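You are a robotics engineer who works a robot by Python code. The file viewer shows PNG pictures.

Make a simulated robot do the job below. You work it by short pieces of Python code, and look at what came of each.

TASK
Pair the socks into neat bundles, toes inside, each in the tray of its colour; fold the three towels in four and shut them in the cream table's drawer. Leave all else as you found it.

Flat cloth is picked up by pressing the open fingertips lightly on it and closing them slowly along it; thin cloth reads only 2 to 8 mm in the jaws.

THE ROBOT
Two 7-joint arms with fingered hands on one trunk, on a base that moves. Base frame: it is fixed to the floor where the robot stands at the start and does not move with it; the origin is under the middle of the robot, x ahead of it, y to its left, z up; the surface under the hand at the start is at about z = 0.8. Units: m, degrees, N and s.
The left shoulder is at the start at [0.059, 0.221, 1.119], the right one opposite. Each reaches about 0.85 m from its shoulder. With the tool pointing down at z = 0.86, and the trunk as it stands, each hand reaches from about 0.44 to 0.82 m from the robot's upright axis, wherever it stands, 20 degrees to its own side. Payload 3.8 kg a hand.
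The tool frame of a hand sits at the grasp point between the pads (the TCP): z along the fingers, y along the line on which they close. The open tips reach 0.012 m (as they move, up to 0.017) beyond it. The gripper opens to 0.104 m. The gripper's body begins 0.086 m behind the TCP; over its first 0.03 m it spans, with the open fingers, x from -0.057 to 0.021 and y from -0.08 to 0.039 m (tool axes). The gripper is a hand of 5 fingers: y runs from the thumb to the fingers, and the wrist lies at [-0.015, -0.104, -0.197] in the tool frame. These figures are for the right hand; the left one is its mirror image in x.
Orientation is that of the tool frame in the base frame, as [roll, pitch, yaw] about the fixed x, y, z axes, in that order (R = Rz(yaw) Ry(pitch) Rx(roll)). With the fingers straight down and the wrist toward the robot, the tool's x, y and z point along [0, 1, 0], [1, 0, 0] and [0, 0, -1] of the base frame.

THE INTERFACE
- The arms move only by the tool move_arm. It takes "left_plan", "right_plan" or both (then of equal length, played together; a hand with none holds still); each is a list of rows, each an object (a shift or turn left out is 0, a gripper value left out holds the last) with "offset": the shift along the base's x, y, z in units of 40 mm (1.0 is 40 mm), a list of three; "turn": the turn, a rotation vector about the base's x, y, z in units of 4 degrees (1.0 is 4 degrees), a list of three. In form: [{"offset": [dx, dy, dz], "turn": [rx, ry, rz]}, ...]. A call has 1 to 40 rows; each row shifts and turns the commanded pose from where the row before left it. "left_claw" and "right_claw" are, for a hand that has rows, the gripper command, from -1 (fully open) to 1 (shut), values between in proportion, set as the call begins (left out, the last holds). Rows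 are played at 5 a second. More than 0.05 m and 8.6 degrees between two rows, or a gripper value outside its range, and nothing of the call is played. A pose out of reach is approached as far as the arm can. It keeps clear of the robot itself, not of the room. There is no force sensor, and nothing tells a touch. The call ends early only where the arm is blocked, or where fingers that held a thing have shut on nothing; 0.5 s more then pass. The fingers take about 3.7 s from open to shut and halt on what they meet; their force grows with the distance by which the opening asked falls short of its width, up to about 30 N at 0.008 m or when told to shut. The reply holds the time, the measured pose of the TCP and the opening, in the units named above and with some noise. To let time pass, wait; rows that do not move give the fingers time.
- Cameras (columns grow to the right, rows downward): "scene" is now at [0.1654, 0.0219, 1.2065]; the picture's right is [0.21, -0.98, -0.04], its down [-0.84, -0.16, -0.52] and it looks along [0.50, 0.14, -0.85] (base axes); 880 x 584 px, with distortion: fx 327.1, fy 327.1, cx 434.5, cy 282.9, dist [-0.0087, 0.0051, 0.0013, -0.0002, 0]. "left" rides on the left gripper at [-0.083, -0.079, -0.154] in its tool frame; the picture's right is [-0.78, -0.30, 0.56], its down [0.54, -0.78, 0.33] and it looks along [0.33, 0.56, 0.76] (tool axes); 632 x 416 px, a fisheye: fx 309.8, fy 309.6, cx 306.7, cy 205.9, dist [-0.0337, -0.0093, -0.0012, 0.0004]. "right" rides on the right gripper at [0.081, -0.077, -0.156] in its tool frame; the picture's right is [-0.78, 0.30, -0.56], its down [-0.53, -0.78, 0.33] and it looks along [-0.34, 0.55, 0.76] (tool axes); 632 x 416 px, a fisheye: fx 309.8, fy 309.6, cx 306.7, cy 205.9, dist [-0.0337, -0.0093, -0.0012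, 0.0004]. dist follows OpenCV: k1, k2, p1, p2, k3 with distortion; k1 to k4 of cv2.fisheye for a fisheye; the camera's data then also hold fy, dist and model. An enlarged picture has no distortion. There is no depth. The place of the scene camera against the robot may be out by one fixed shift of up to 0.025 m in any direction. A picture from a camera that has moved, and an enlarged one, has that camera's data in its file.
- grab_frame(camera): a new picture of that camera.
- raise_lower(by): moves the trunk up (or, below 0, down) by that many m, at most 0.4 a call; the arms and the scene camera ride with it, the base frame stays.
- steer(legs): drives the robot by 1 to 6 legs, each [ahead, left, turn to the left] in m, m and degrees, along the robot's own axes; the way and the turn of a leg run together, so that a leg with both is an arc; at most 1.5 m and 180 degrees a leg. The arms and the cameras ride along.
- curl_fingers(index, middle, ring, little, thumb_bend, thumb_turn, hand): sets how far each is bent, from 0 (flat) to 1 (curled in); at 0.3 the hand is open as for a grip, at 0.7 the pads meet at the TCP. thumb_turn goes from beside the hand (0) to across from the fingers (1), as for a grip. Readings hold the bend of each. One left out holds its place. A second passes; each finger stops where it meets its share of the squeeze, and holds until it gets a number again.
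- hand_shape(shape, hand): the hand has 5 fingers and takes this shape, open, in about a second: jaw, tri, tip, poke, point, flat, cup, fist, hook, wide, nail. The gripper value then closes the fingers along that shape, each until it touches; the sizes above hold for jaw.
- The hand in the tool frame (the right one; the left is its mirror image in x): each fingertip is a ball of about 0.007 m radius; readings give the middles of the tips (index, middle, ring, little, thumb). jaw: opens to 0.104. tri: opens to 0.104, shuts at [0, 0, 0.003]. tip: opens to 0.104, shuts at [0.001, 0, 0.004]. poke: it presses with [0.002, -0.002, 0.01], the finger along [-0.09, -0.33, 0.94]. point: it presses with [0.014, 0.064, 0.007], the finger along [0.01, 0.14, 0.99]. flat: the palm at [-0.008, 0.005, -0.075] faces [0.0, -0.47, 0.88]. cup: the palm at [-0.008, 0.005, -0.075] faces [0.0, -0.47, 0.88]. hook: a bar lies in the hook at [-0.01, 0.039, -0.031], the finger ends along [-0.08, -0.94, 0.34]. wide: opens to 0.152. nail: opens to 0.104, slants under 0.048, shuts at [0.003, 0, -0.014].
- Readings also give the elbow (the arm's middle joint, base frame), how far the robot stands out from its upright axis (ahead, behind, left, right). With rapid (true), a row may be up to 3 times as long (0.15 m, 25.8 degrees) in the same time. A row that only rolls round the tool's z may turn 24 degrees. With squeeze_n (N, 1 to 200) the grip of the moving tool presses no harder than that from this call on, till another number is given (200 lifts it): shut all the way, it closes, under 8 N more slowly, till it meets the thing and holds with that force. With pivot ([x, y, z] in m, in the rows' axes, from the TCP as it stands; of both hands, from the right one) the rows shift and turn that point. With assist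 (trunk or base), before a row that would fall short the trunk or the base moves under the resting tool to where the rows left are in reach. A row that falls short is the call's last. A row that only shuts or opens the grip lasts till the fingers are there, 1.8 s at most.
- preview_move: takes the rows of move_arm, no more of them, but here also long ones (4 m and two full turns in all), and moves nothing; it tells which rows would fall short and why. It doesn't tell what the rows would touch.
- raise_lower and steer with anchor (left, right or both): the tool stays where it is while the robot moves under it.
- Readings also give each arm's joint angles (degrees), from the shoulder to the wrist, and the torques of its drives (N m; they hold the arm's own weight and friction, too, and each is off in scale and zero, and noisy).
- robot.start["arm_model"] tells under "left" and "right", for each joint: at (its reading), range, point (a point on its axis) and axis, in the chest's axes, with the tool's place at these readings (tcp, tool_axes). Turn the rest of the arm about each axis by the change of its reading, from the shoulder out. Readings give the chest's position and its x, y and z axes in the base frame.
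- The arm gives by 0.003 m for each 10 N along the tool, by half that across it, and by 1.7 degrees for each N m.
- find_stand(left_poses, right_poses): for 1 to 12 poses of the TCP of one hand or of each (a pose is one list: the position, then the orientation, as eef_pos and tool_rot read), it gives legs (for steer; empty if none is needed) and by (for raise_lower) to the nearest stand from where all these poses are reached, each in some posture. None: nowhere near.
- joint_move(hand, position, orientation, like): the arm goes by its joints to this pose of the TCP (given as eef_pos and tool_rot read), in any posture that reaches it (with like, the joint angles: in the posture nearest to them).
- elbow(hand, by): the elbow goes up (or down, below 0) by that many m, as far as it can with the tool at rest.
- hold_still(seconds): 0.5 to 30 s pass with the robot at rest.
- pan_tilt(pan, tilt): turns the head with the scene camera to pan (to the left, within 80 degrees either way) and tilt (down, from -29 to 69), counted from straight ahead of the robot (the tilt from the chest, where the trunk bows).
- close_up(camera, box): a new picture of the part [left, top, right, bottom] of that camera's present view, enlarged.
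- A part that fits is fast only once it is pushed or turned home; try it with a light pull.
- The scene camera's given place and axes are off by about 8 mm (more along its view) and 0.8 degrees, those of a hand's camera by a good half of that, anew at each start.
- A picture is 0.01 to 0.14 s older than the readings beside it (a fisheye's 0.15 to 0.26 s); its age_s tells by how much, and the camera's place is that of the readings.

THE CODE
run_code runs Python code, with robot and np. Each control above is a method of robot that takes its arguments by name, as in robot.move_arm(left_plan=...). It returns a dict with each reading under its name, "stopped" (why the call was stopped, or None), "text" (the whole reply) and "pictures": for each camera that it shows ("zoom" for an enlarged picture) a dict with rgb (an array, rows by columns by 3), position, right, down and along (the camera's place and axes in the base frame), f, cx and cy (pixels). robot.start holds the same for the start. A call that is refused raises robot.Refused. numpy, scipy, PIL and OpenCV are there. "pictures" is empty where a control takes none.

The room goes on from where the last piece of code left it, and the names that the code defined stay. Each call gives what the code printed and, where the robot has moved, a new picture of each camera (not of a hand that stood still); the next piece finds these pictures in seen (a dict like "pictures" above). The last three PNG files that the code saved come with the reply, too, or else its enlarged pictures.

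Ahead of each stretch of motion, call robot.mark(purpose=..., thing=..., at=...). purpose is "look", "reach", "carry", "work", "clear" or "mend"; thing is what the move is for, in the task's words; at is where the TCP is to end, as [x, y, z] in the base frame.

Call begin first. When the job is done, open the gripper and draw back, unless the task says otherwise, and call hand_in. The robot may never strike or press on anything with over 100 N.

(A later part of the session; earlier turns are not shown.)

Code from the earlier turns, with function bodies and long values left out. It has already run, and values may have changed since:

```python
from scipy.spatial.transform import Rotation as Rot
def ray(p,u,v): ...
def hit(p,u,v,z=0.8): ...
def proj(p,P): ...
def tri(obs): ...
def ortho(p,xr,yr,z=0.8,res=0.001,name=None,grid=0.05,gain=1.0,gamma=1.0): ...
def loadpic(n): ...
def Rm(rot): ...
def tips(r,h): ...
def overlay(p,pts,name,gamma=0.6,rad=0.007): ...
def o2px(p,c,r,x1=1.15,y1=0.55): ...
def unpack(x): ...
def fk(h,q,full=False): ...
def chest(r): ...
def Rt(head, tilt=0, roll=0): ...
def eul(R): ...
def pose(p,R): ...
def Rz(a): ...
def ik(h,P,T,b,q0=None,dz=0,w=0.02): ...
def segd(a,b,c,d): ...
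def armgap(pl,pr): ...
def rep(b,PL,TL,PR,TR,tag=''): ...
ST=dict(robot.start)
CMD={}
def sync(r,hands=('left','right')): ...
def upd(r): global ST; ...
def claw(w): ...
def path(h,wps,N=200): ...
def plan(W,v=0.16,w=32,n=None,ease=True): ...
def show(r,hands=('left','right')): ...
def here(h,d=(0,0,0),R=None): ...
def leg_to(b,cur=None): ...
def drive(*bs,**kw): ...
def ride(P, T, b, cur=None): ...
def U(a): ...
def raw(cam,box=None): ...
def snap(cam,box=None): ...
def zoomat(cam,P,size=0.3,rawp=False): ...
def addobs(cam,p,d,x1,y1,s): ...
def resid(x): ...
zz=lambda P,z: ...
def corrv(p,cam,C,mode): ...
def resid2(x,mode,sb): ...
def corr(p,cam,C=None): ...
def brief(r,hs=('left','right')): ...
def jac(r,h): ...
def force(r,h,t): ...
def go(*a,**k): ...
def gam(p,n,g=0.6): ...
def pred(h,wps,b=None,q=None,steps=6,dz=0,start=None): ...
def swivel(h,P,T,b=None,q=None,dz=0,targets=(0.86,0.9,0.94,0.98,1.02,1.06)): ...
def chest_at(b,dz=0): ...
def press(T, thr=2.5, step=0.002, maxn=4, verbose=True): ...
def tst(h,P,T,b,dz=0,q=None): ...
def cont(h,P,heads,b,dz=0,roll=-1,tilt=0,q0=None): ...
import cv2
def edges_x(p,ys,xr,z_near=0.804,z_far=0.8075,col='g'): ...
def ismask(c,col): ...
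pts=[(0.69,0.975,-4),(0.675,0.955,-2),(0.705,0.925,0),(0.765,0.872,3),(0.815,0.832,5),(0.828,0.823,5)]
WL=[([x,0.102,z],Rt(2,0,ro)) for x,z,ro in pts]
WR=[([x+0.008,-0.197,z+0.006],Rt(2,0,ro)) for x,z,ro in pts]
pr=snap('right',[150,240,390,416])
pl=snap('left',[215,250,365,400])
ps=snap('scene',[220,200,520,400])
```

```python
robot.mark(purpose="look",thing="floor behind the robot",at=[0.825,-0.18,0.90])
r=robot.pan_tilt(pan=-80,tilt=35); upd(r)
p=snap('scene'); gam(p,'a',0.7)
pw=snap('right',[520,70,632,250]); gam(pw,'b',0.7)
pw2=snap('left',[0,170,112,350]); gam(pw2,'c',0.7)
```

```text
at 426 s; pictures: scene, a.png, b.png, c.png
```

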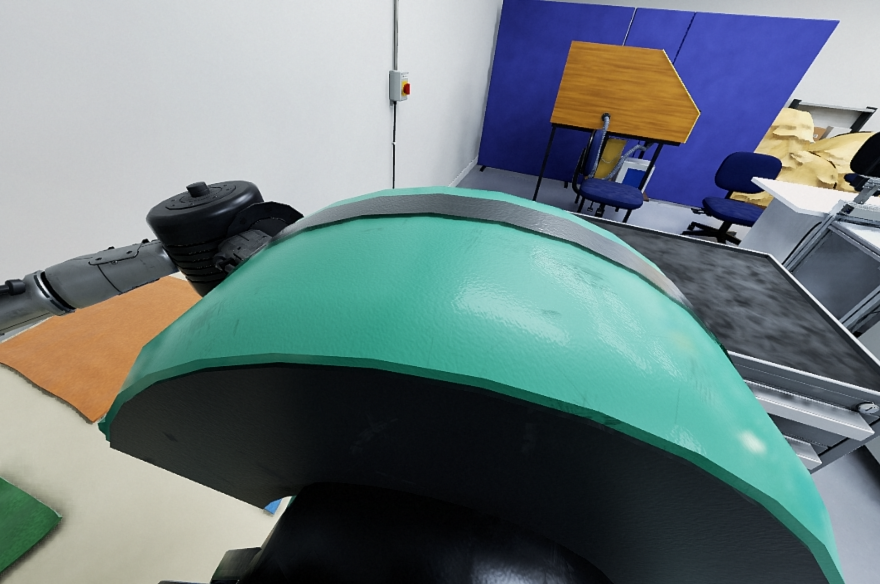

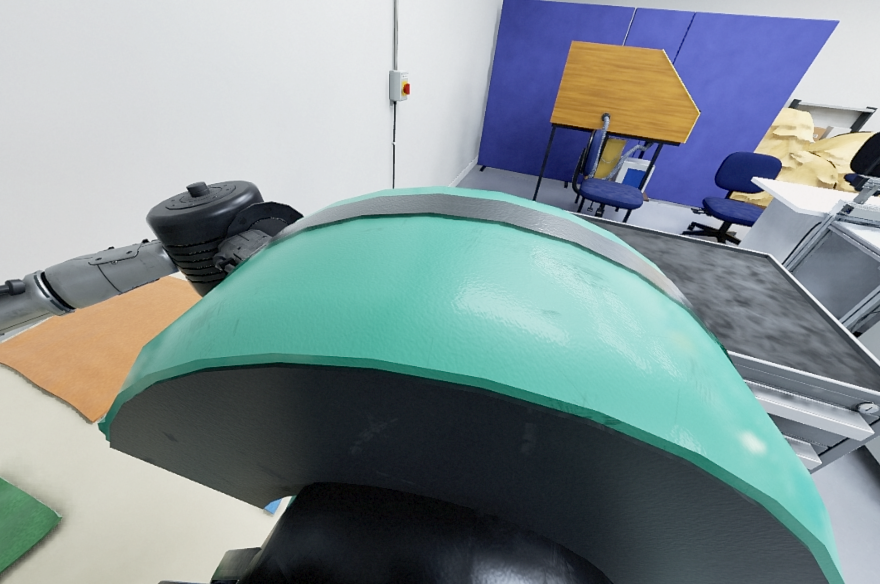

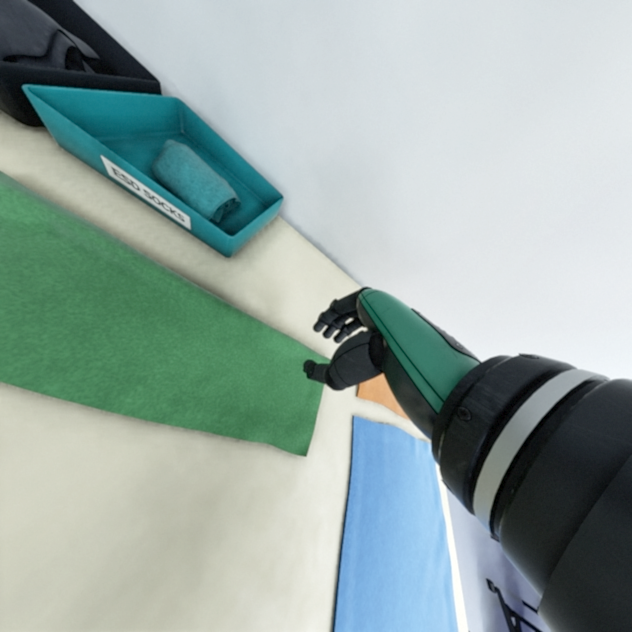

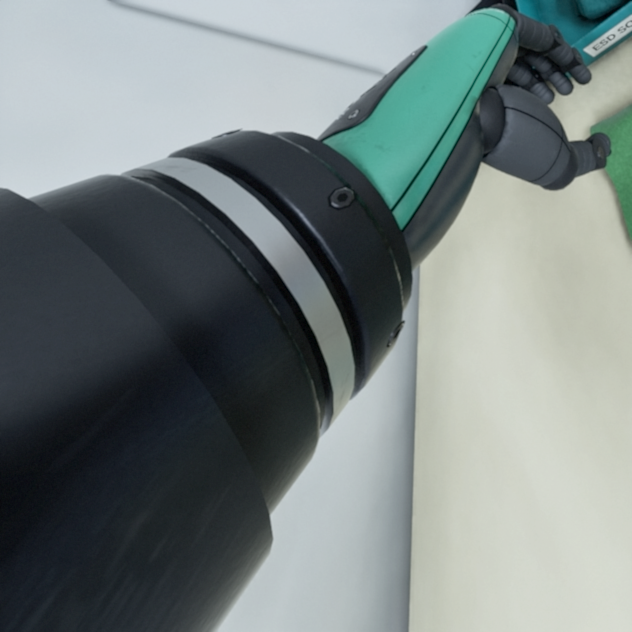

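```python
r=robot.pan_tilt(pan=0,tilt=44); upd(r)
R9=Rt(90,0,-1)
WR=[([0.80,-0.11,0.90],Rt(45,0,-1)),([0.773,-0.047,0.87],Rt(88,0,-1))]
WL=[([0.78,0.18,0.92],Rt(0,0,-5)),([0.72,0.22,0.93],Rt(0,0,-12))]
pred('left',WL); pred('right',WR)
robot.mark(purpose="reach",thing="green towel",at=[0.773,-0.047,0.87])
r=go(L=WL,R=WR,rw=0.056,v=0.16,w=40)
ps=snap('scene'); 
def edges_y(p,xs_,yr,z=0.812,col='g'):
    out=[]; img=p['rgb'].astype(np.float32)
    for x in xs_:
        ys=np.arange(yr[0],yr[1],0.0005)
        uv=proj(p,np.stack([np.full_like(ys,x),ys,np.full_like(ys,z)],1))
        ok=(uv[:,0]>1)&(uv[:,1]>1)&(uv[:,0]<img.shape[1]-2)&(uv[:,1]<img.shape[0]-2)
        c=cv2.remap(img,uv[:,0].astype(np.float32)[None],uv[:,1].astype(np.float32)[None],cv2.INTER_LINEAR)[0]
        idx=np.where(ismask(c,col)&ok)[0]
        out.append((x,float(round(ys[idx[0]],4)) if len(idx) and ok[max(idx[0]-3,0)] else None,float(round(ys[idx[-1]],4)) if len(idx) and ok[min(idx[-1]+3,len(ys)-1)] else None))
    return out
pr=snap('right'); pl=snap('left')
for nm,p in [('s',ps),('l',pl),('r',pr)]: print(nm,edges_y(p,[0.72,0.75,0.78,0.81],(-0.32,0.21)))
```

```text
left [0.78 0.18 0.92] err 0.0 q [ 52.  42. -44.  90.  43. -63.  24.] elbow [0.348 0.29  1.054] minz 1.053
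left [0.72 0.22 0.93] err 0.0 q [ 39.  60. -37. 107.  44. -52.  29.] elbow [0.265 0.338 1.073] minz 1.055
right [ 0.8  -0.11  0.9 ] err 0.0 q [ 85.  37. -92.  86.  69. -45.  21.] elbow [ 0.547 -0.462  1.149] minz 1.149
right [ 0.773 -0.047  0.87 ] err 0.0 q [ 77.  22. -81.  63. 101. -55. -48.] elbow [ 0.556 -0.389  1.111] minz 1.111
t 430.8 stopped None base [0.2023, -0.1436, 10.0] chest [0.1999, -0.1444, 1.1994]
  left [0.7212, 0.2206, 0.9307] err mm [1.2 0.6 0.7] deg [ 0.3 -0.   0. ] w 0.0363 elb [0.266, 0.3369, 1.07] q [38.1, 59.1, -36.3, 106.8, 43.8, -53.2, 28.7]
     tq [12.01, 6.53, 7.39, 3.51, -0.1, 0.6, 0.04] bend [0.56, 0.56, 0.57, 0.56, 0.57, 1.0] tipz [0.9312 0.933  0.9368 0.9479 0.9225]
  right [0.772, -0.047, 0.8706] err mm [-1.   0.   0.6] deg [ 0.1  0.2 -0. ] w 0.0542 elb [0.558, -0.3899, 1.1168] q [78.4, 22.2, -84.3, 63.3, 103.8, -53.6, -47.5]
     tq [18.88, -0.76, 7.62, 3.02, 0.38, 0.33, -0.14] bend [0.49, 0.49, 0.49, 0.49, 0.49, 1.0] tipz [0.8678 0.8667 0.8714 0.8837 0.8672]
s [(0.72, -0.2675, 0.175), (0.75, -0.2685, 0.176), (0.78, -0.269, 0.1745), (0.81, -0.2685, 0.1775)]
l [(0.72, None, 0.1735), (0.75, -0.137, 0.1735), (0.78, -0.1715, 0.173), (0.81, -0.203, 0.1735)]
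r [(0.72, None, 0.181), (0.75, None, 0.1835), (0.78, None, 0.1815), (0.81, None, 0.1895)]
at 431 s; pictures: scene, right, left
```

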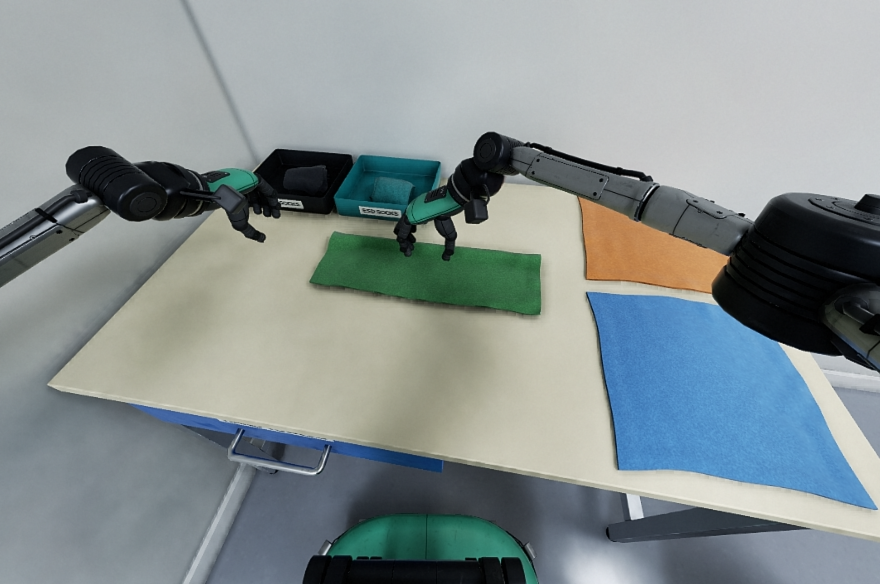

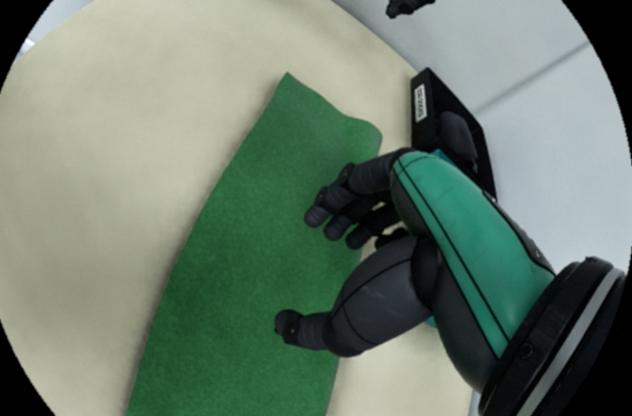

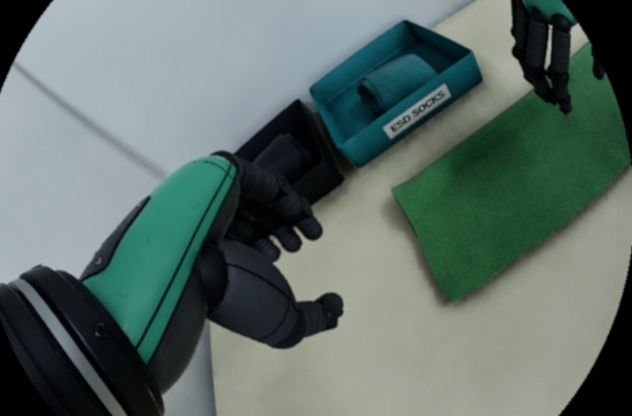

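```python
PG=np.array([0.774,-0.046,0])
robot.mark(purpose="reach",thing="green towel",at=[0.774,-0.046,0.818])
r=go(R=[(zz(PG,0.84),R9),(zz(PG,0.827),R9)],v=0.08,quiet=True)
r=press({'right':(zz(PG,0.822),R9)},thr=3.0)
zc=CMD['right'][0][2]
print(np.round(tips(r,'right'),4))
ps=snap('scene',[300,200,560,340]); gam(ps,'a',0.6)
T=tips(r,'right'); print([np.round(proj(ps,t)) for t in T])
```

```text
press {'right': (0.822, 1.0, 1.0)}
  press {'right': (0.82, 2.5, 1.8)}
  press {'right': (0.818, 3.8, 3.2)}
[[ 0.7678 -0.0102  0.8184]
 [ 0.785  -0.0107  0.8174]
 [ 0.801  -0.0108  0.8221]
 [ 0.8172 -0.008   0.8344]
 [ 0.7747 -0.0812  0.8178]]
[array([[365., 288.]]), array([[372., 269.]]), array([[378., 244.]]), array([[378., 211.]]), array([[486., 296.]])]
at 434 s; pictures: scene, right, a.png
```

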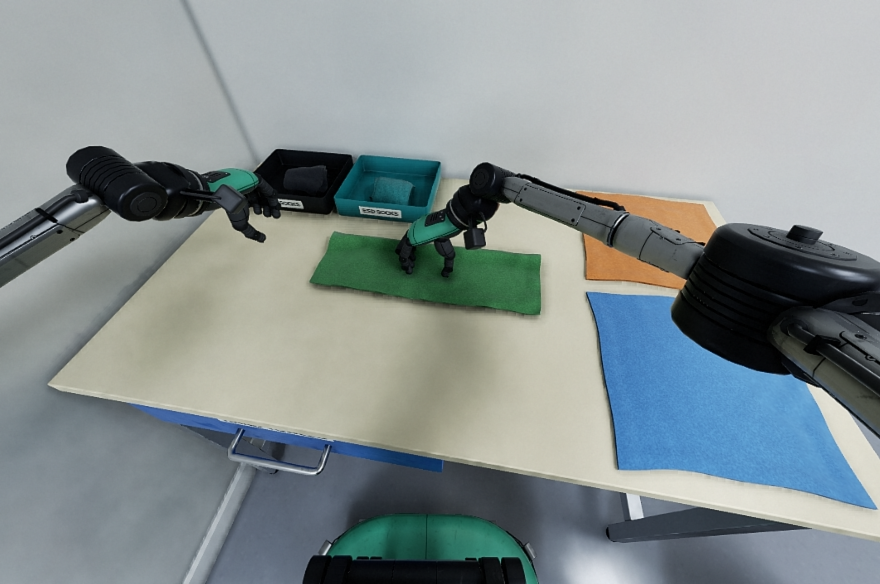

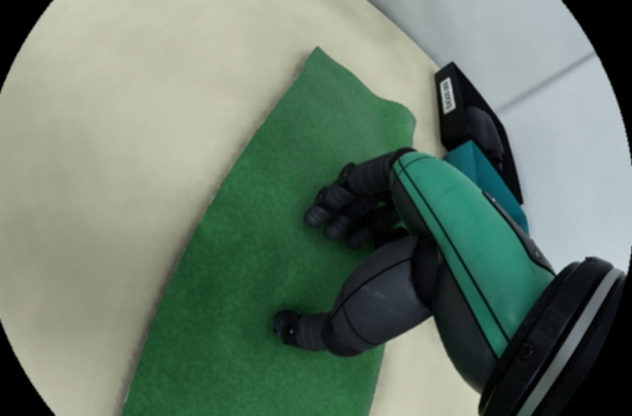

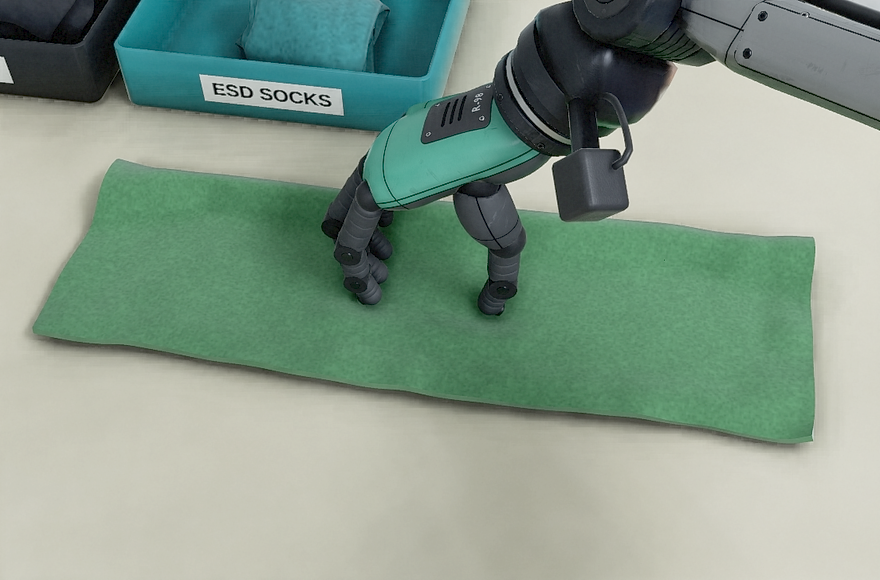

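```python
robot.mark(purpose="work",thing="green towel",at=[0.774,-0.046,0.88])
r=go(R=[(zz(PG,0.818),R9)],rw=0.0,n=13,quiet=True); brief(r,['right'])
ps=snap('scene',[300,200,560,340]); gam(ps,'a',0.6)
r=go(R=[(zz(PG,0.885),R9)],v=0.07,quiet=True); brief(r,['right'])
ps=snap('scene',[300,180,560,340]); gam(ps,'b',0.6)
pl=snap('left',[400,0,632,280]); gam(pl,'c',0.6)
```

```text
r cmdz 0.8180 z 0.8225 rot [ 0.2 -0.1  0.1] w 0.0 tq [15.27, -0.27, 4.04, 3.06, -0.07, -0.17, -0.19] tipz [0.0042, 0.0048, 0.001, -0.0131, 0.0045]
r cmdz 0.8850 z 0.8866 rot [0.1 0.  0.2] w 0.0 tq [19.13, -0.65, 7.2, 3.05, 0.37, 0.25, -0.17] tipz [0.0033, 0.0048, 0.001, -0.0131, 0.0045]
at 442 s; pictures: scene, right, a.png, b.png, c.png
```

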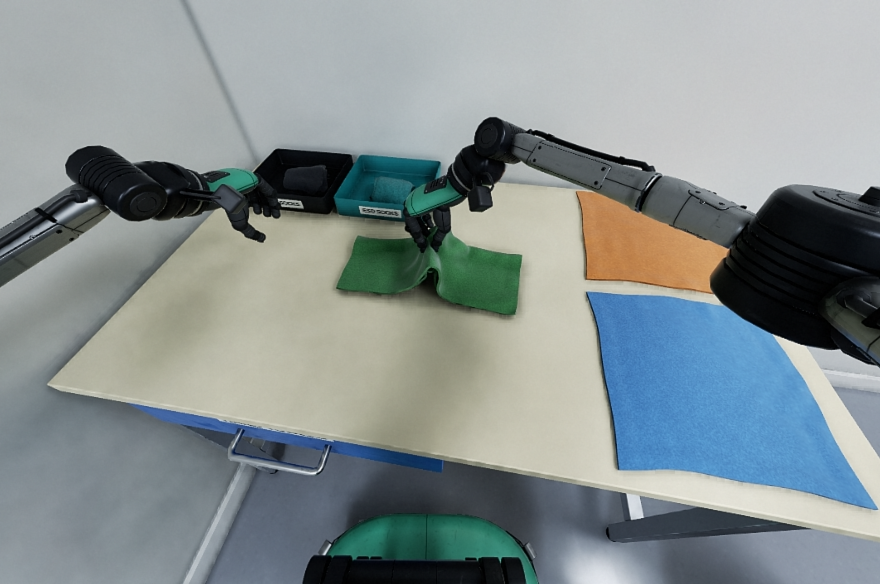

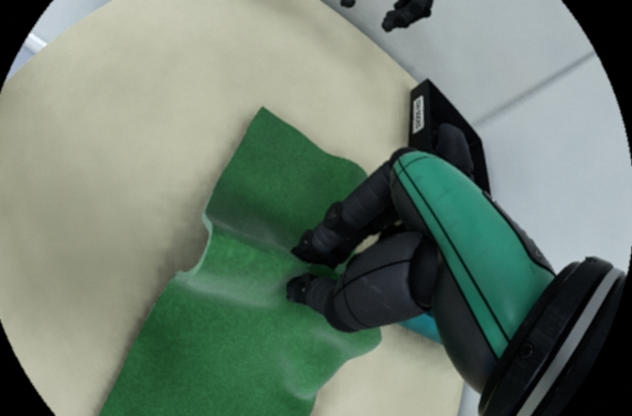

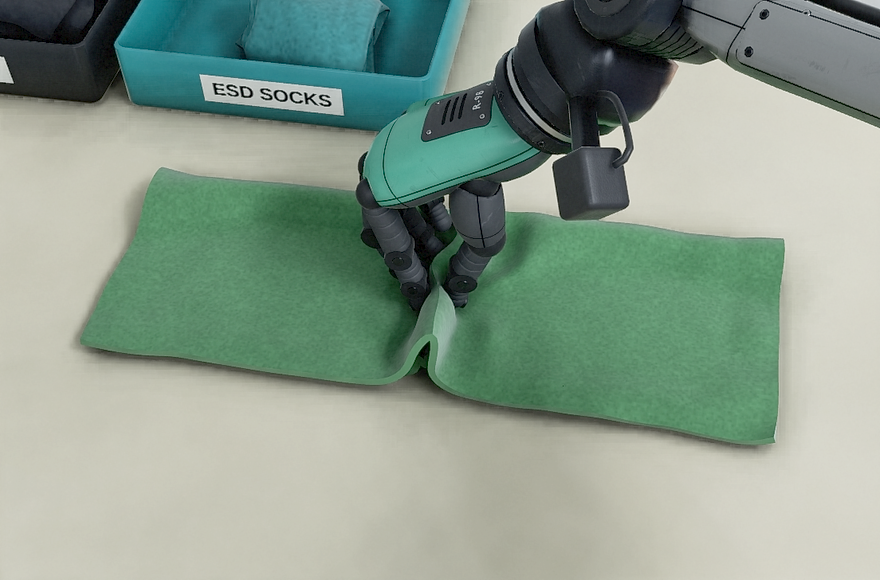

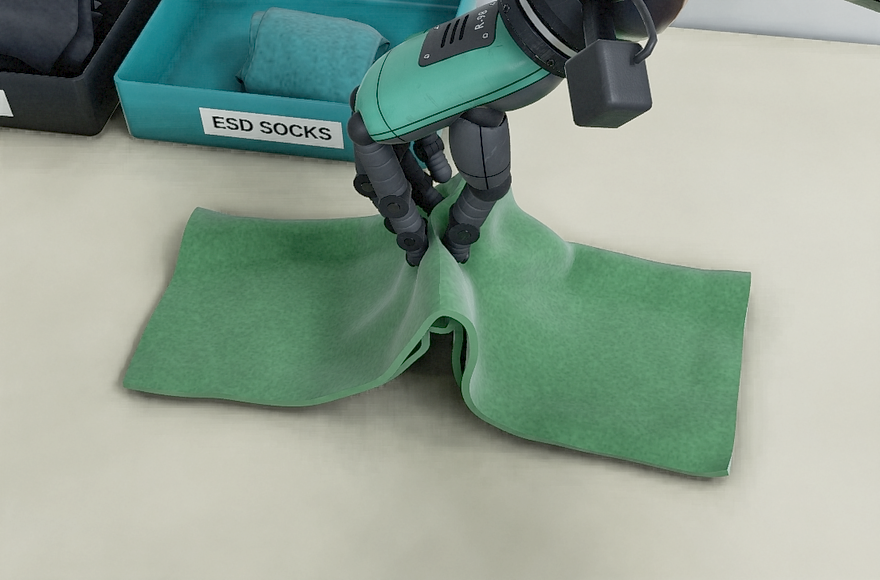

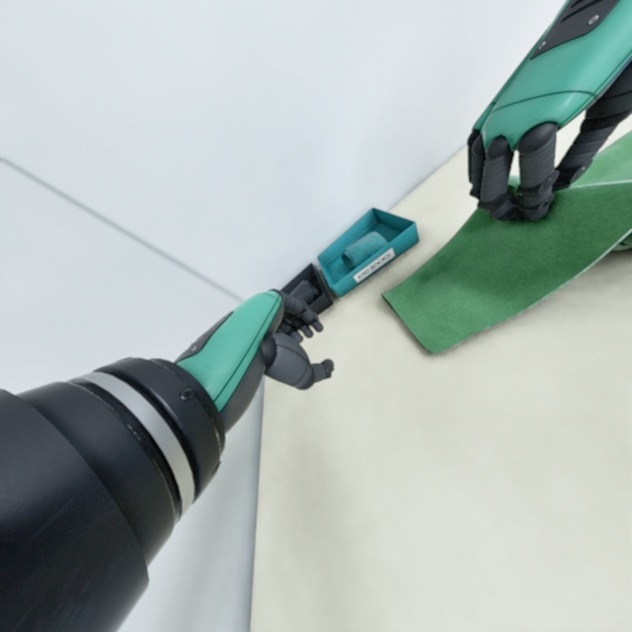

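```python
WR=[([0.772,-0.05,0.97],Rt(88,0,-2)),([0.765,-0.06,1.055],Rt(80,0,-4))]
pred('right',WR)
robot.mark(purpose="work",thing="green towel",at=[0.765,-0.06,1.055])
r=go(R=WR,v=0.11); 
ps=snap('scene',[300,60,560,300]); gam(ps,'a',0.6)
pl=snap('left',[500,0,632,140]); gam(pl,'b',0.6)
pr=snap('right',[150,200,420,416]); gam(pr,'c',0.6)
```

```text
right [ 0.772 -0.05   0.97 ] err 0.0 q [ 86.  26. -81.  70. 105. -61. -41.] elbow [ 0.564 -0.407  1.157] minz 1.127
right [ 0.765 -0.06   1.055] err 0.0 q [ 94.  32. -79.  79. 103. -62. -26.] elbow [ 0.56  -0.436  1.193] minz 1.163
t 444.1 stopped None base [0.2023, -0.1436, 10.0] chest [0.1998, -0.1446, 1.1996]
  right [0.7647, -0.0604, 1.0563] err mm [-0.3 -0.4  1.3] deg [0.2 0.1 0.2] w 0.0 elb [0.559, -0.4371, 1.196] q [94.0, 31.9, -80.0, 79.5, 104.3, -61.2, -25.9]
     tq [18.43, 0.22, 8.68, 2.24, 0.24, 0.54, -0.13] bend [0.69, 0.7, 0.72, 0.72, 0.67, 1.0] tipz [1.0521 1.0506 1.0553 1.0694 1.0513]
at 445 s; pictures: scene, right, a.png, b.png, c.png
```

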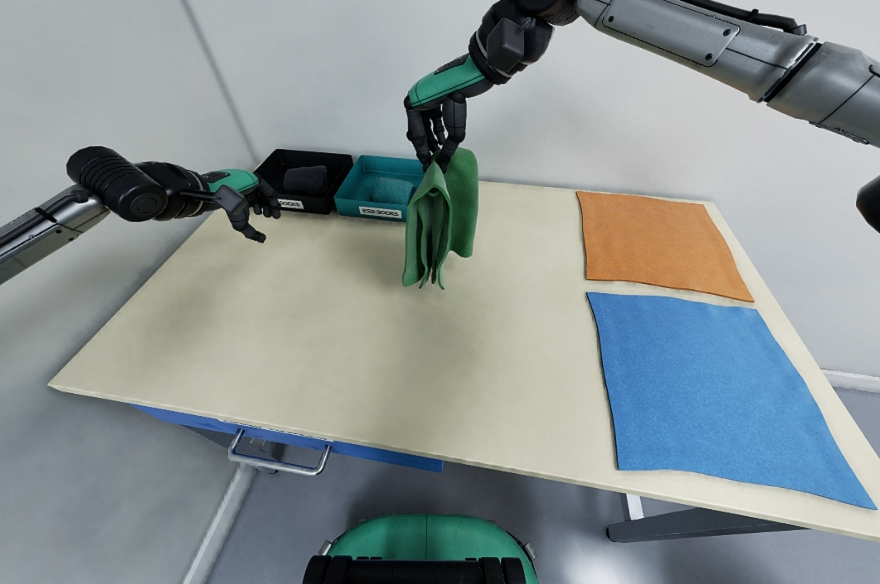

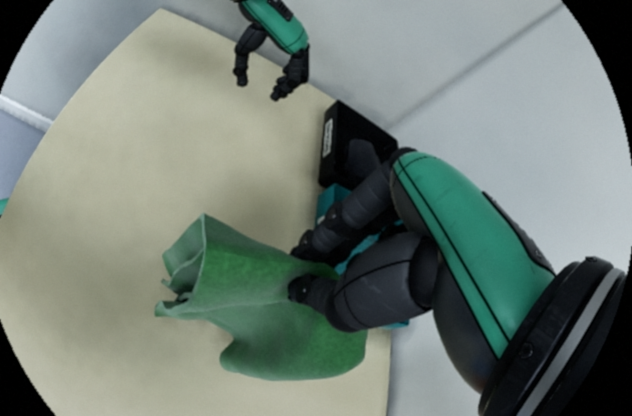

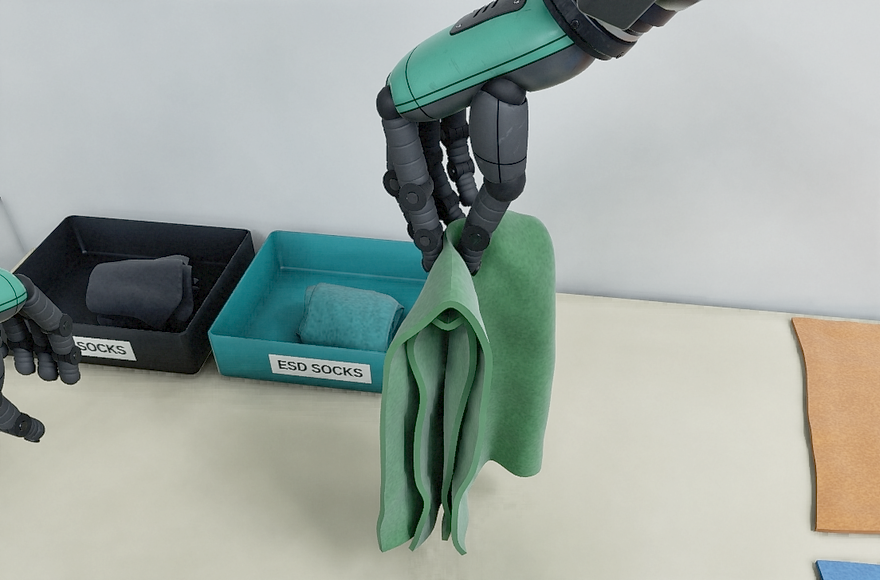

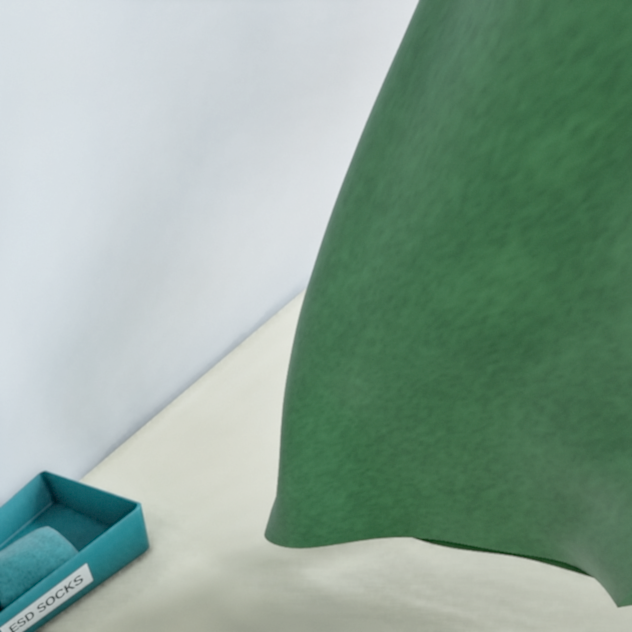

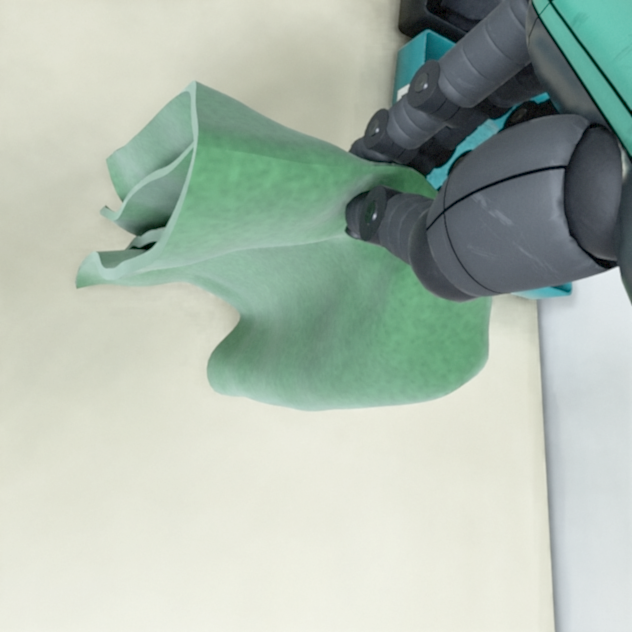

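```python
bD=(-0.19,-0.08,0)
cur=ST['robot x, y, heading']
sL=ride(*CMD['left'],bD); sR=ride(*CMD['right'],bD)
print(sL[0],sR[0])
def rideto(P,T,b):
    cur=ST['robot x, y, heading']; R=Rot.from_euler('z',b[2]-cur[2],degrees=True).as_matrix()
    return (R@(np.array(P)-[cur[0],cur[1],0])+[b[0],b[1],0], R@T)
sL=rideto(*CMD['left'],bD); sR=rideto(*CMD['right'],bD); print(sL[0],sR[0])
def hookpose(bar,R,h='left'):
    off=np.array([0.01 if h=='left' else -0.01,0.039,-0.031]); return np.array(bar)-R@off
for dz in (0,-0.07):
  for ro in (-50,):
    RH=Rt(0,0,ro)
    print(dz,ro)
    W=[([0.35,0.15,0.78],Rt(0,0,-35)),(hookpose([0.415,0.14,0.735],RH),RH),(hookpose([0.415,0.14,0.70],RH),RH),(hookpose([0.265,0.14,0.70],RH),RH),(hookpose([0.115,0.14,0.70],RH),RH)]
    pred('left',W,b=bD,dz=dz,start=sL)
    pred('right',[([0.22,-0.02,0.95],Rt(0,0,-1)),([0.2,-0.02,0.88],Rt(0,0,-1)),([0.38,-0.02,0.69],Rt(0,0,3))],b=bD,dz=dz,start=sR)
```

```text
[1.0464 0.3099 0.93  ] [1.1393 0.0419 1.055 ]
[0.383  0.1882 0.93  ] [ 0.3787 -0.0954  1.055 ]
0 -50
left [0.35 0.15 0.78] err 0.0 q [ -0.  32. -21. 102. -33. -26.  65.] elbow [-0.15   0.284  0.94 ] minz 0.940
left [0.414 0.13  0.685] err 0.1 q [  21.   20.  -42.   53. -112.  -36.  150.] elbow [-0.054  0.222  0.932] minz 0.911
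left [0.414 0.13  0.65 ] err 0.0 q [  28.   15.  -48.   35. -118.  -43.  162.] elbow [-0.024  0.192  0.938] minz 0.933
left [0.264 0.13  0.65 ] err 0.0 q [  -1.   28.  -41.   72. -112.  -47.  146.] elbow [-0.159  0.26   0.928] minz 0.924
left [0.114 0.13  0.65 ] err 0.0 q [ -20.   35.  -43.   84. -115.  -61.  145.] elbow [-0.241  0.29   0.959] minz 0.932
right [ 0.22 -0.02  0.95] err 0.0 q [ 88.  18. -93. 116.  44. -94.  98.] elbow [ 0.132 -0.363  1.16 ] minz 1.160
right [ 0.2  -0.02  0.88] err 0.0 q [  82.   17. -101.  116.   35.  -91.  103.] elbow [ 0.127 -0.358  1.127] minz 1.127
right [ 0.38 -0.02  0.69] err 0.0 q [  67.   -4. -104.   44.   39.  -48.   78.] elbow [ 0.098 -0.253  1.052] minz 1.052
-0.07 -50
left [0.35 0.15 0.78] err 0.0 q [  5.  46. -28. 113. -23. -39.  68.] elbow [-0.126  0.339  0.912] minz 0.912
left [0.414 0.13  0.685] err 0.0 q [ 14.  25. -32.  76. -95. -27. 127.] elbow [-0.089  0.249  0.861] minz 0.854
left [0.414 0.13  0.65 ] err 0.0 q [  18.   24.  -38.   66. -103.  -32.  138.] elbow [-0.071  0.242  0.863] minz 0.862
left [0.264 0.13  0.65 ] err 0.0 q [  -8.   34.  -35.   92. -100.  -41.  131.] elbow [-0.188  0.292  0.877] minz 0.861
left [0.114 0.13  0.65 ] err 0.0 q [ -29.   43.  -38.  103. -108.  -58.  135.] elbow [-0.26   0.325  0.925] minz 0.884
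right [ 0.22 -0.02  0.95] err 0.0 q [103.  18. -93. 117.  59. -92.  99.] elbow [ 0.132 -0.363  1.162] minz 1.157
right [ 0.2  -0.02  0.88] err 0.0 q [  97.   17. -100.  119.   50.  -90.  106.] elbow [ 0.135 -0.357  1.131] minz 1.131
right [ 0.38 -0.02  0.69] err 0.0 q [  79.    2. -109.   61.   46.  -55.   82.] elbow [ 0.125 -0.285  1.033] minz 1.033
at 445 s; pictures: none, as the robot has not moved
```

```python
robot.mark(purpose="reach",thing="drawer handle",at=[0.383,0.188,0.93])
r=drive(bD)
```

```text
t 447.9 stopped None base [-0.1896, -0.0793, -0.3] chest [-0.1945, -0.0804, 1.1998]
  left [0.3833, 0.1863, 0.9308] err mm [0. 0. 0.] deg [0. 0. 0.] w 0.0363 elb [-0.042, 0.3831, 1.0738] q [39.1, 59.8, -37.8, 106.7, 44.0, -52.6, 29.5]
     tq [11.32, 6.85, 7.67, 3.66, -0.24, 0.73, 0.12] bend [0.56, 0.56, 0.57, 0.56, 0.57, 1.0] tipz [0.9313 0.9331 0.9369 0.948  0.9226]
  right [0.3762, -0.0977, 1.0567] err mm [0. 0. 0.] deg [0. 0. 0.] w 0.0 elb [0.1078, -0.432, 1.1961] q [94.0, 31.8, -80.0, 79.5, 104.3, -61.2, -26.0]
     tq [18.73, -0.4, 8.31, 2.02, 0.08, 0.65, -0.1] bend [0.69, 0.69, 0.72, 0.72, 0.67, 1.0] tipz [1.0525 1.0513 1.0557 1.0698 1.0523]
at 448 s; pictures: scene, right, left
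```

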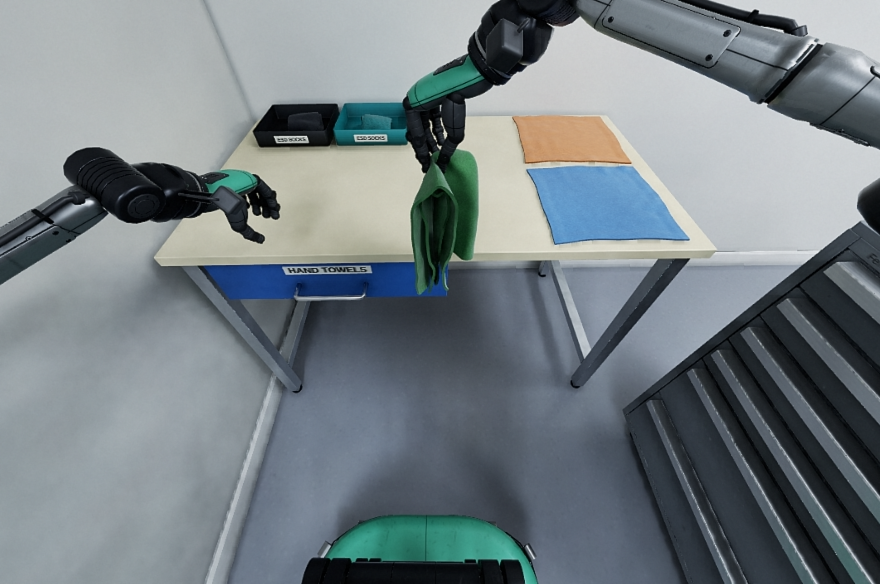

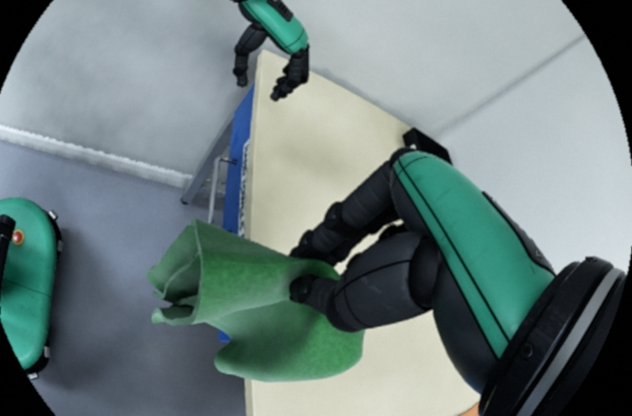

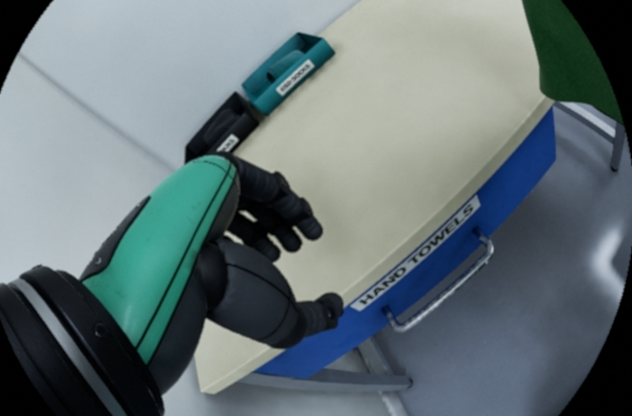

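```python
ps=snap('scene',[190,230,470,330]); gam(ps,'a',0.6)
pl=snap('left',[360,190,520,350]); gam(pl,'b',0.6)
pr=snap('right',[170,70,290,240]); gam(pr,'c',0.6)
```

```text
at 451 s; pictures: a.png, b.png, c.png
```

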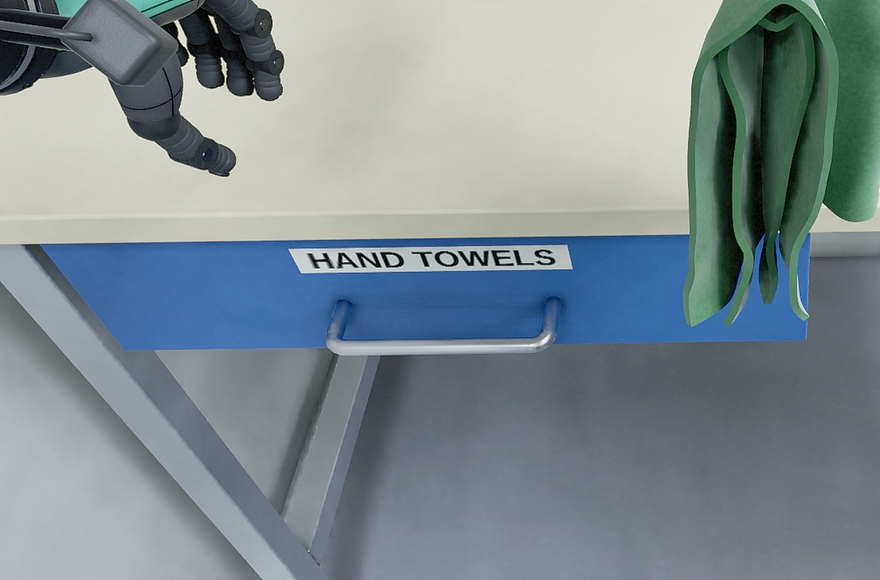

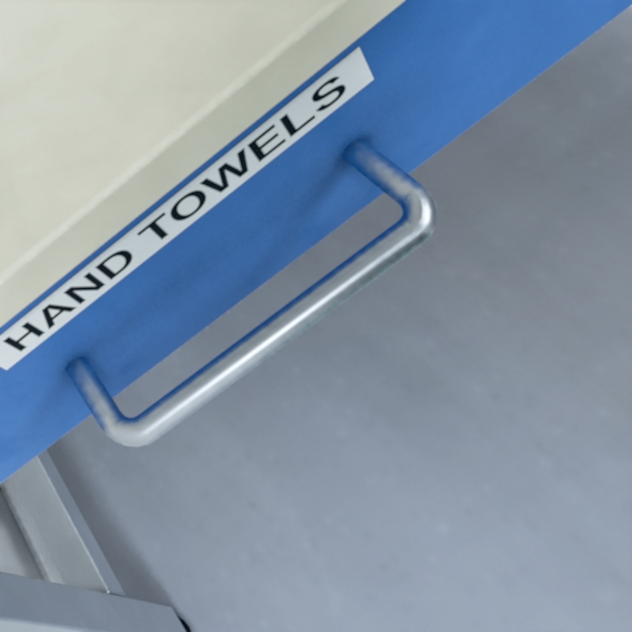

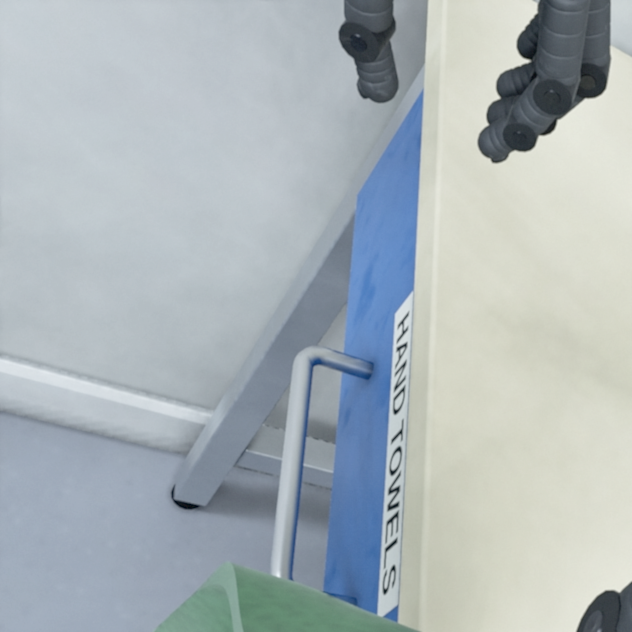

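```python
print('postL',tri([(ps,343,306),(pl,78,368),(pr,368,370)]))
print('postR',tri([(ps,554,303),(pl,356,152)]))
print('cornerL',tri([(ps,336,344),(pl,128,432),(pr,309,358)]))
print('cornerR',tri([(ps,547,341),(pl,420,215)]))
print('panel BL',tri([(ps,124,350),(pr,358,196)]))
print('label BL',tri([(ps,299,273),(pl,4,369),(pr,395,311)]))
print('label TR',tri([(ps,568,245),(pl,360,47)]))
def hitx(p,u,v,x):
    o=np.array(p['position']); P=hit(p,u,v,0.5); d=P-o; return o+d*(x-o[0])/d[0]
print('BR',hitx(ps,806,340,0.457),'table bottom edge',hitx(ps,440,239,0.447),'top',hitx(ps,440,213,0.447))
```

```text
postL (array([0.452 , 0.2217, 0.6973]), [0.000996568947460564, 0.0067500158210890915, 0.005917630943928641])
postR (array([0.4514, 0.0614, 0.6986]), [0.0027279422351985183, 0.0027279422351983553])
cornerL (array([0.4145, 0.2162, 0.6985]), [0.0008972530016349861, 0.006044928697803226, 0.005216137659808389])
cornerR (array([0.4162, 0.0629, 0.6962]), [0.00337029665466414, 0.003370296654664182])
panel BL (array([0.4585, 0.4212, 0.6374]), [0.0013810836659656363, 0.0013810836659654785])
label BL (array([0.4524, 0.2421, 0.7355]), [0.0008960797408942075, 0.005604667480149793, 0.005206645279833727])
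label TR (array([0.4546, 0.0414, 0.7595]), [0.0025895059774743248, 0.0025895059774743083])
BR [ 0.457  -0.1332  0.648 ] table bottom edge [0.447  0.1261 0.7775] top [0.447  0.1197 0.8031]
at 451 s; pictures: none, as the robot has not moved
```

```python
robot.mark(purpose="reach",thing="drawer handle",at=[0.35,0.135,0.72])
r=robot.hand_shape(shape='hook',hand='left'); upd(r)
RH=Rt(0,0,-52)
P=np.array(r['left_eef_pos']); T=CMD['left'][1]
tl=(tips(r,'left')-P)@T; print(np.round(tl,4), r['left_gripper_width'], r['left_bend'])
print('tips rel. hook point, base axes',np.round((tl-[0.01,0.039,-0.031])@RH.T,4))
W=[([0.35,0.16,0.82],Rt(0,0,-32)),([0.345,0.135,0.715],RH)]
pred('left',W)
r=go(L=W,v=0.16,w=36)
pl=snap('left'); gam(pl,'a',0.6)
```

```text
[[-0.0085  0.0353 -0.0149]
 [ 0.0099  0.0403 -0.008 ]
 [ 0.0279  0.0323 -0.0134]
 [ 0.0472  0.0262 -0.0267]
 [-0.0496  0.0506 -0.042 ]] 0.04 [0.57, 0.48, 0.55, 0.61, 0.7, 0.17]
tips rel. hook point, base axes [[ 0.0104 -0.0185 -0.0128]
 [ 0.0189 -0.0001 -0.0131]
 [ 0.0097  0.0179 -0.0161]
 [-0.0044  0.0372 -0.0127]
 [-0.0016 -0.0596  0.0159]]
left [0.35 0.16 0.82] err 0.0 q [  4.  43. -26. 109. -20. -35.  64.] elbow [-0.13   0.331  0.974] minz 0.974
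left [0.345 0.135 0.715] err 0.0 q [   5.   27.  -34.   77. -108.  -36.  139.] elbow [-0.131  0.26   0.929] minz 0.917
t 455.2 stopped None base [-0.1896, -0.0793, -0.3] chest [-0.1937, -0.0808, 1.1997]
  left [0.3452, 0.1345, 0.7142] err mm [ 0.2 -0.5 -0.8] deg [0.1 0.1 0.2] w 0.04 elb [-0.1408, 0.245, 0.922] q [2.3, 23.7, -28.5, 76.9, -114.3, -32.8, 141.1]
     tq [7.51, 2.83, 2.21, 6.57, -0.12, -0.87, 0.07] bend [0.6, 0.52, 0.57, 0.67, 0.76, 0.13] tipz [0.7509 0.7502 0.7496 0.751  0.7781]
at 455 s; pictures: scene, left, a.png
```

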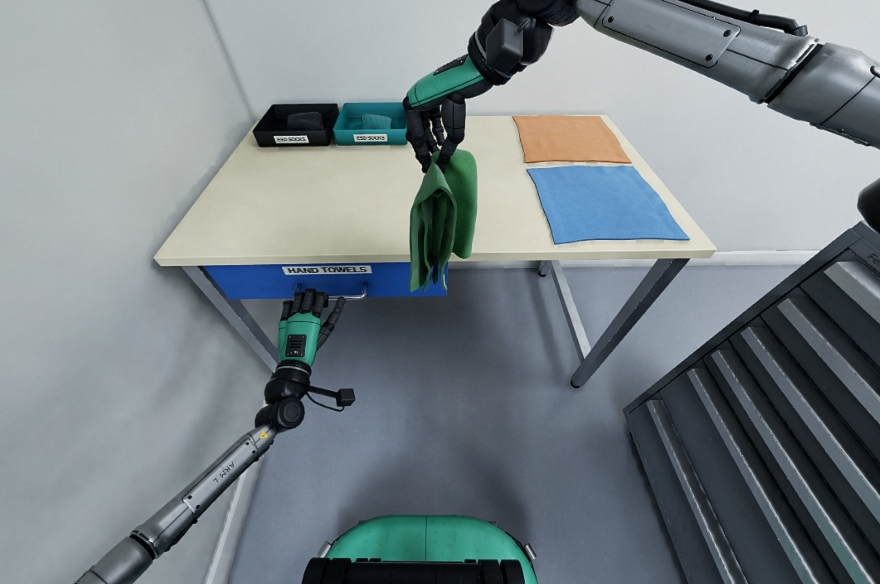

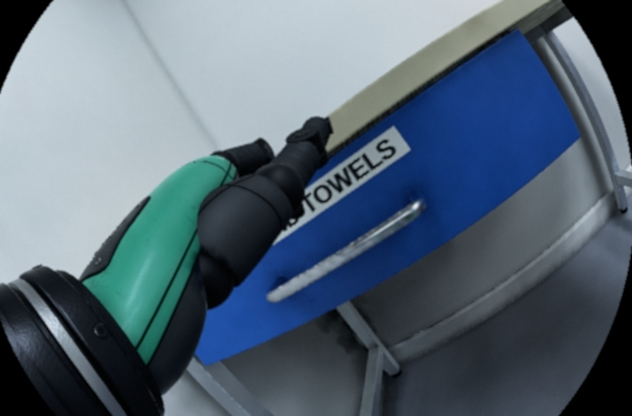

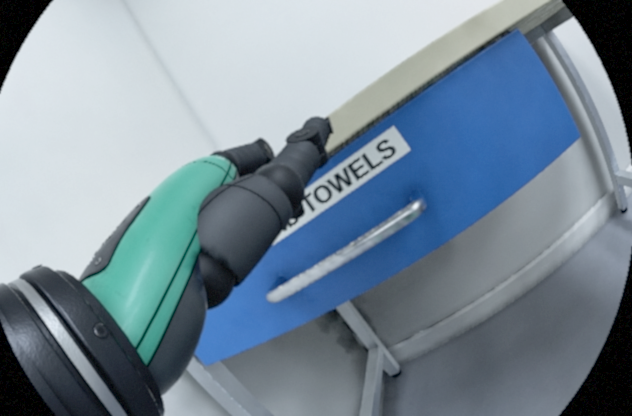

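```python
r=ST
P=np.array(r['left_eef_pos']); T=CMD['left'][1]
tw=tips(r,'left'); print(np.round(tw,4)); print(np.round((tw-P)@T,4), r['left_shape'])
hp=P+T@[0.01,0.039,-0.031]; print('hook pt',hp, np.round(tw-hp,4))
pl2=snap('left',[240,160,440,330]); gam(pl2,'a',0.6)
for Q in ([0.413,0.217,0.698],[0.413,0.063,0.698]): print(proj(pl2,Q))
ps2=snap('scene',[260,270,380,370]); gam(ps2,'b',0.5)
```

```text
[[0.3517 0.1265 0.7509]
 [0.3595 0.1446 0.7502]
 [0.3531 0.1621 0.7496]
 [0.3345 0.1809 0.751 ]
 [0.341  0.0854 0.7781]]
[[-0.008   0.0329 -0.0175]
 [ 0.0101  0.0372 -0.0109]
 [ 0.0276  0.0328 -0.0155]
 [ 0.0464  0.0224 -0.0311]
 [-0.0491  0.0478 -0.0426]] hook
hook pt [0.3448 0.1445 0.764 ] [[ 0.0069 -0.018  -0.0131]
 [ 0.0148  0.0001 -0.0138]
 [ 0.0084  0.0176 -0.0144]
 [-0.0103  0.0364 -0.013 ]
 [-0.0037 -0.0591  0.0141]]
[[104.4256 435.7323]]
[[542.705  178.0135]]
at 457 s; pictures: a.png, b.png
```

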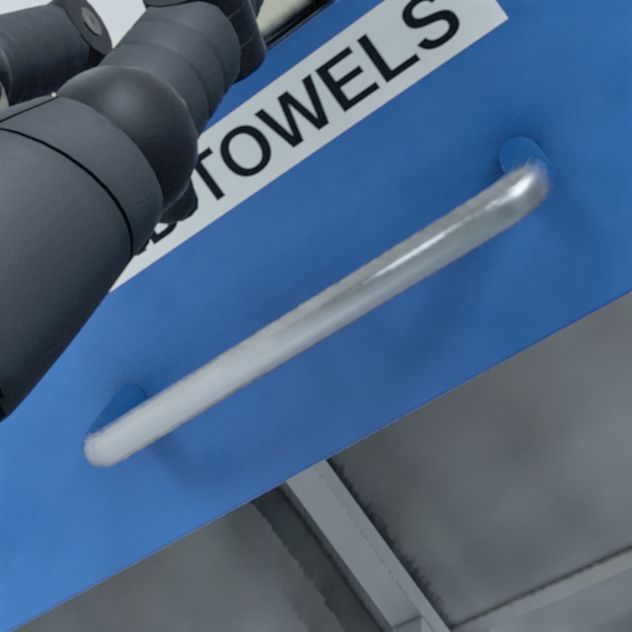

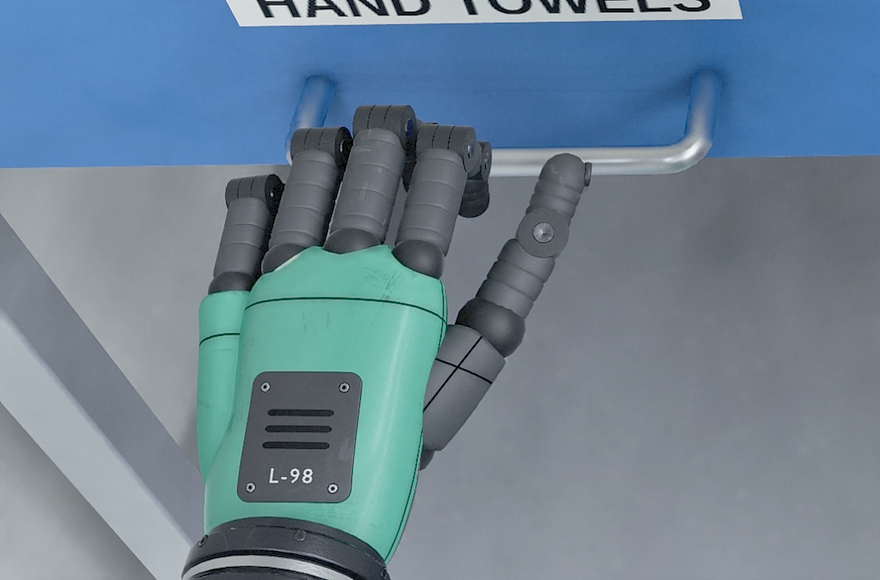

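```python
robot.mark(purpose="reach",thing="drawer handle",at=[0.426,0.13,0.652])
r=robot.curl_fingers(little=1.0,hand='left'); upd(r)
P=np.array(r['left_eef_pos']); T=CMD['left'][1]
print(np.round((tips(r,'left')-P)@T,4), r['left_bend'])
RH=Rt(0,0,-60)
W=[(hookpose([0.39,0.143,0.742],RH),RH),(hookpose([0.4175,0.143,0.728],RH),RH)]
pred('left',W+[(hookpose([0.4175,0.143,0.701],RH),RH),(hookpose([0.115,0.143,0.701],RH),RH)])
r=go(L=W,v=0.08)
print(np.round(tips(r,'left'),4))
pl2=snap('left',[180,100,400,320]); gam(pl2,'a',0.5)
pr=snap('right',[170,110,290,240]); gam(pr,'b',0.5)
```

```text
[[-0.008   0.033  -0.0175]
 [ 0.0101  0.0372 -0.0108]
 [ 0.0276  0.0328 -0.0155]
 [ 0.0415 -0.0044 -0.0477]
 [-0.0491  0.0479 -0.0425]] [0.6, 0.52, 0.57, 0.86, 0.76, 0.13]
left [0.397 0.133 0.693] err 0.0 q [  20.   17.  -40.   46. -126.  -49.  161.] elbow [-0.057  0.208  0.927] minz 0.923
left [0.425 0.133 0.679] err 0.9 q [  37.   12.  -74.   22. -100.  -60.  169.] elbow [0.007 0.173 0.953] minz 0.929
left [0.425 0.133 0.652] err 16.7 q [ 38.  10. -84.  18. -90. -59. 169.] elbow [0.009 0.162 0.953] minz 0.953
left [0.122 0.133 0.652] err 0.0 q [  9.  39. -88.  71. -92. -90. 147.] elbow [-0.134  0.299  0.95 ] minz 0.942
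t 460.5 stopped None base [-0.1896, -0.0793, -0.3] chest [-0.1934, -0.0808, 1.1997]
  left [0.4255, 0.1322, 0.6789] err mm [ 0.7 -0.8  0.2] deg [ 0.  -0.   0.2] w 0.0357 elb [-0.001, 0.163, 0.9463] q [32.6, 8.7, -46.2, 20.8, -128.5, -55.7, 171.8]
     tq [11.4, 1.52, 0.94, 4.43, 0.18, -1.05, 0.09] bend [0.6, 0.52, 0.57, 1.0, 0.76, 0.13] tipz [0.7162 0.7166 0.7151 0.7031 0.7417]
[[0.4267 0.1242 0.7162]
 [0.4346 0.1423 0.7166]
 [0.4284 0.1598 0.7151]
 [0.3627 0.1705 0.7031]
 [0.4124 0.0832 0.7417]]
at 461 s; pictures: scene, left, a.png, b.png
```

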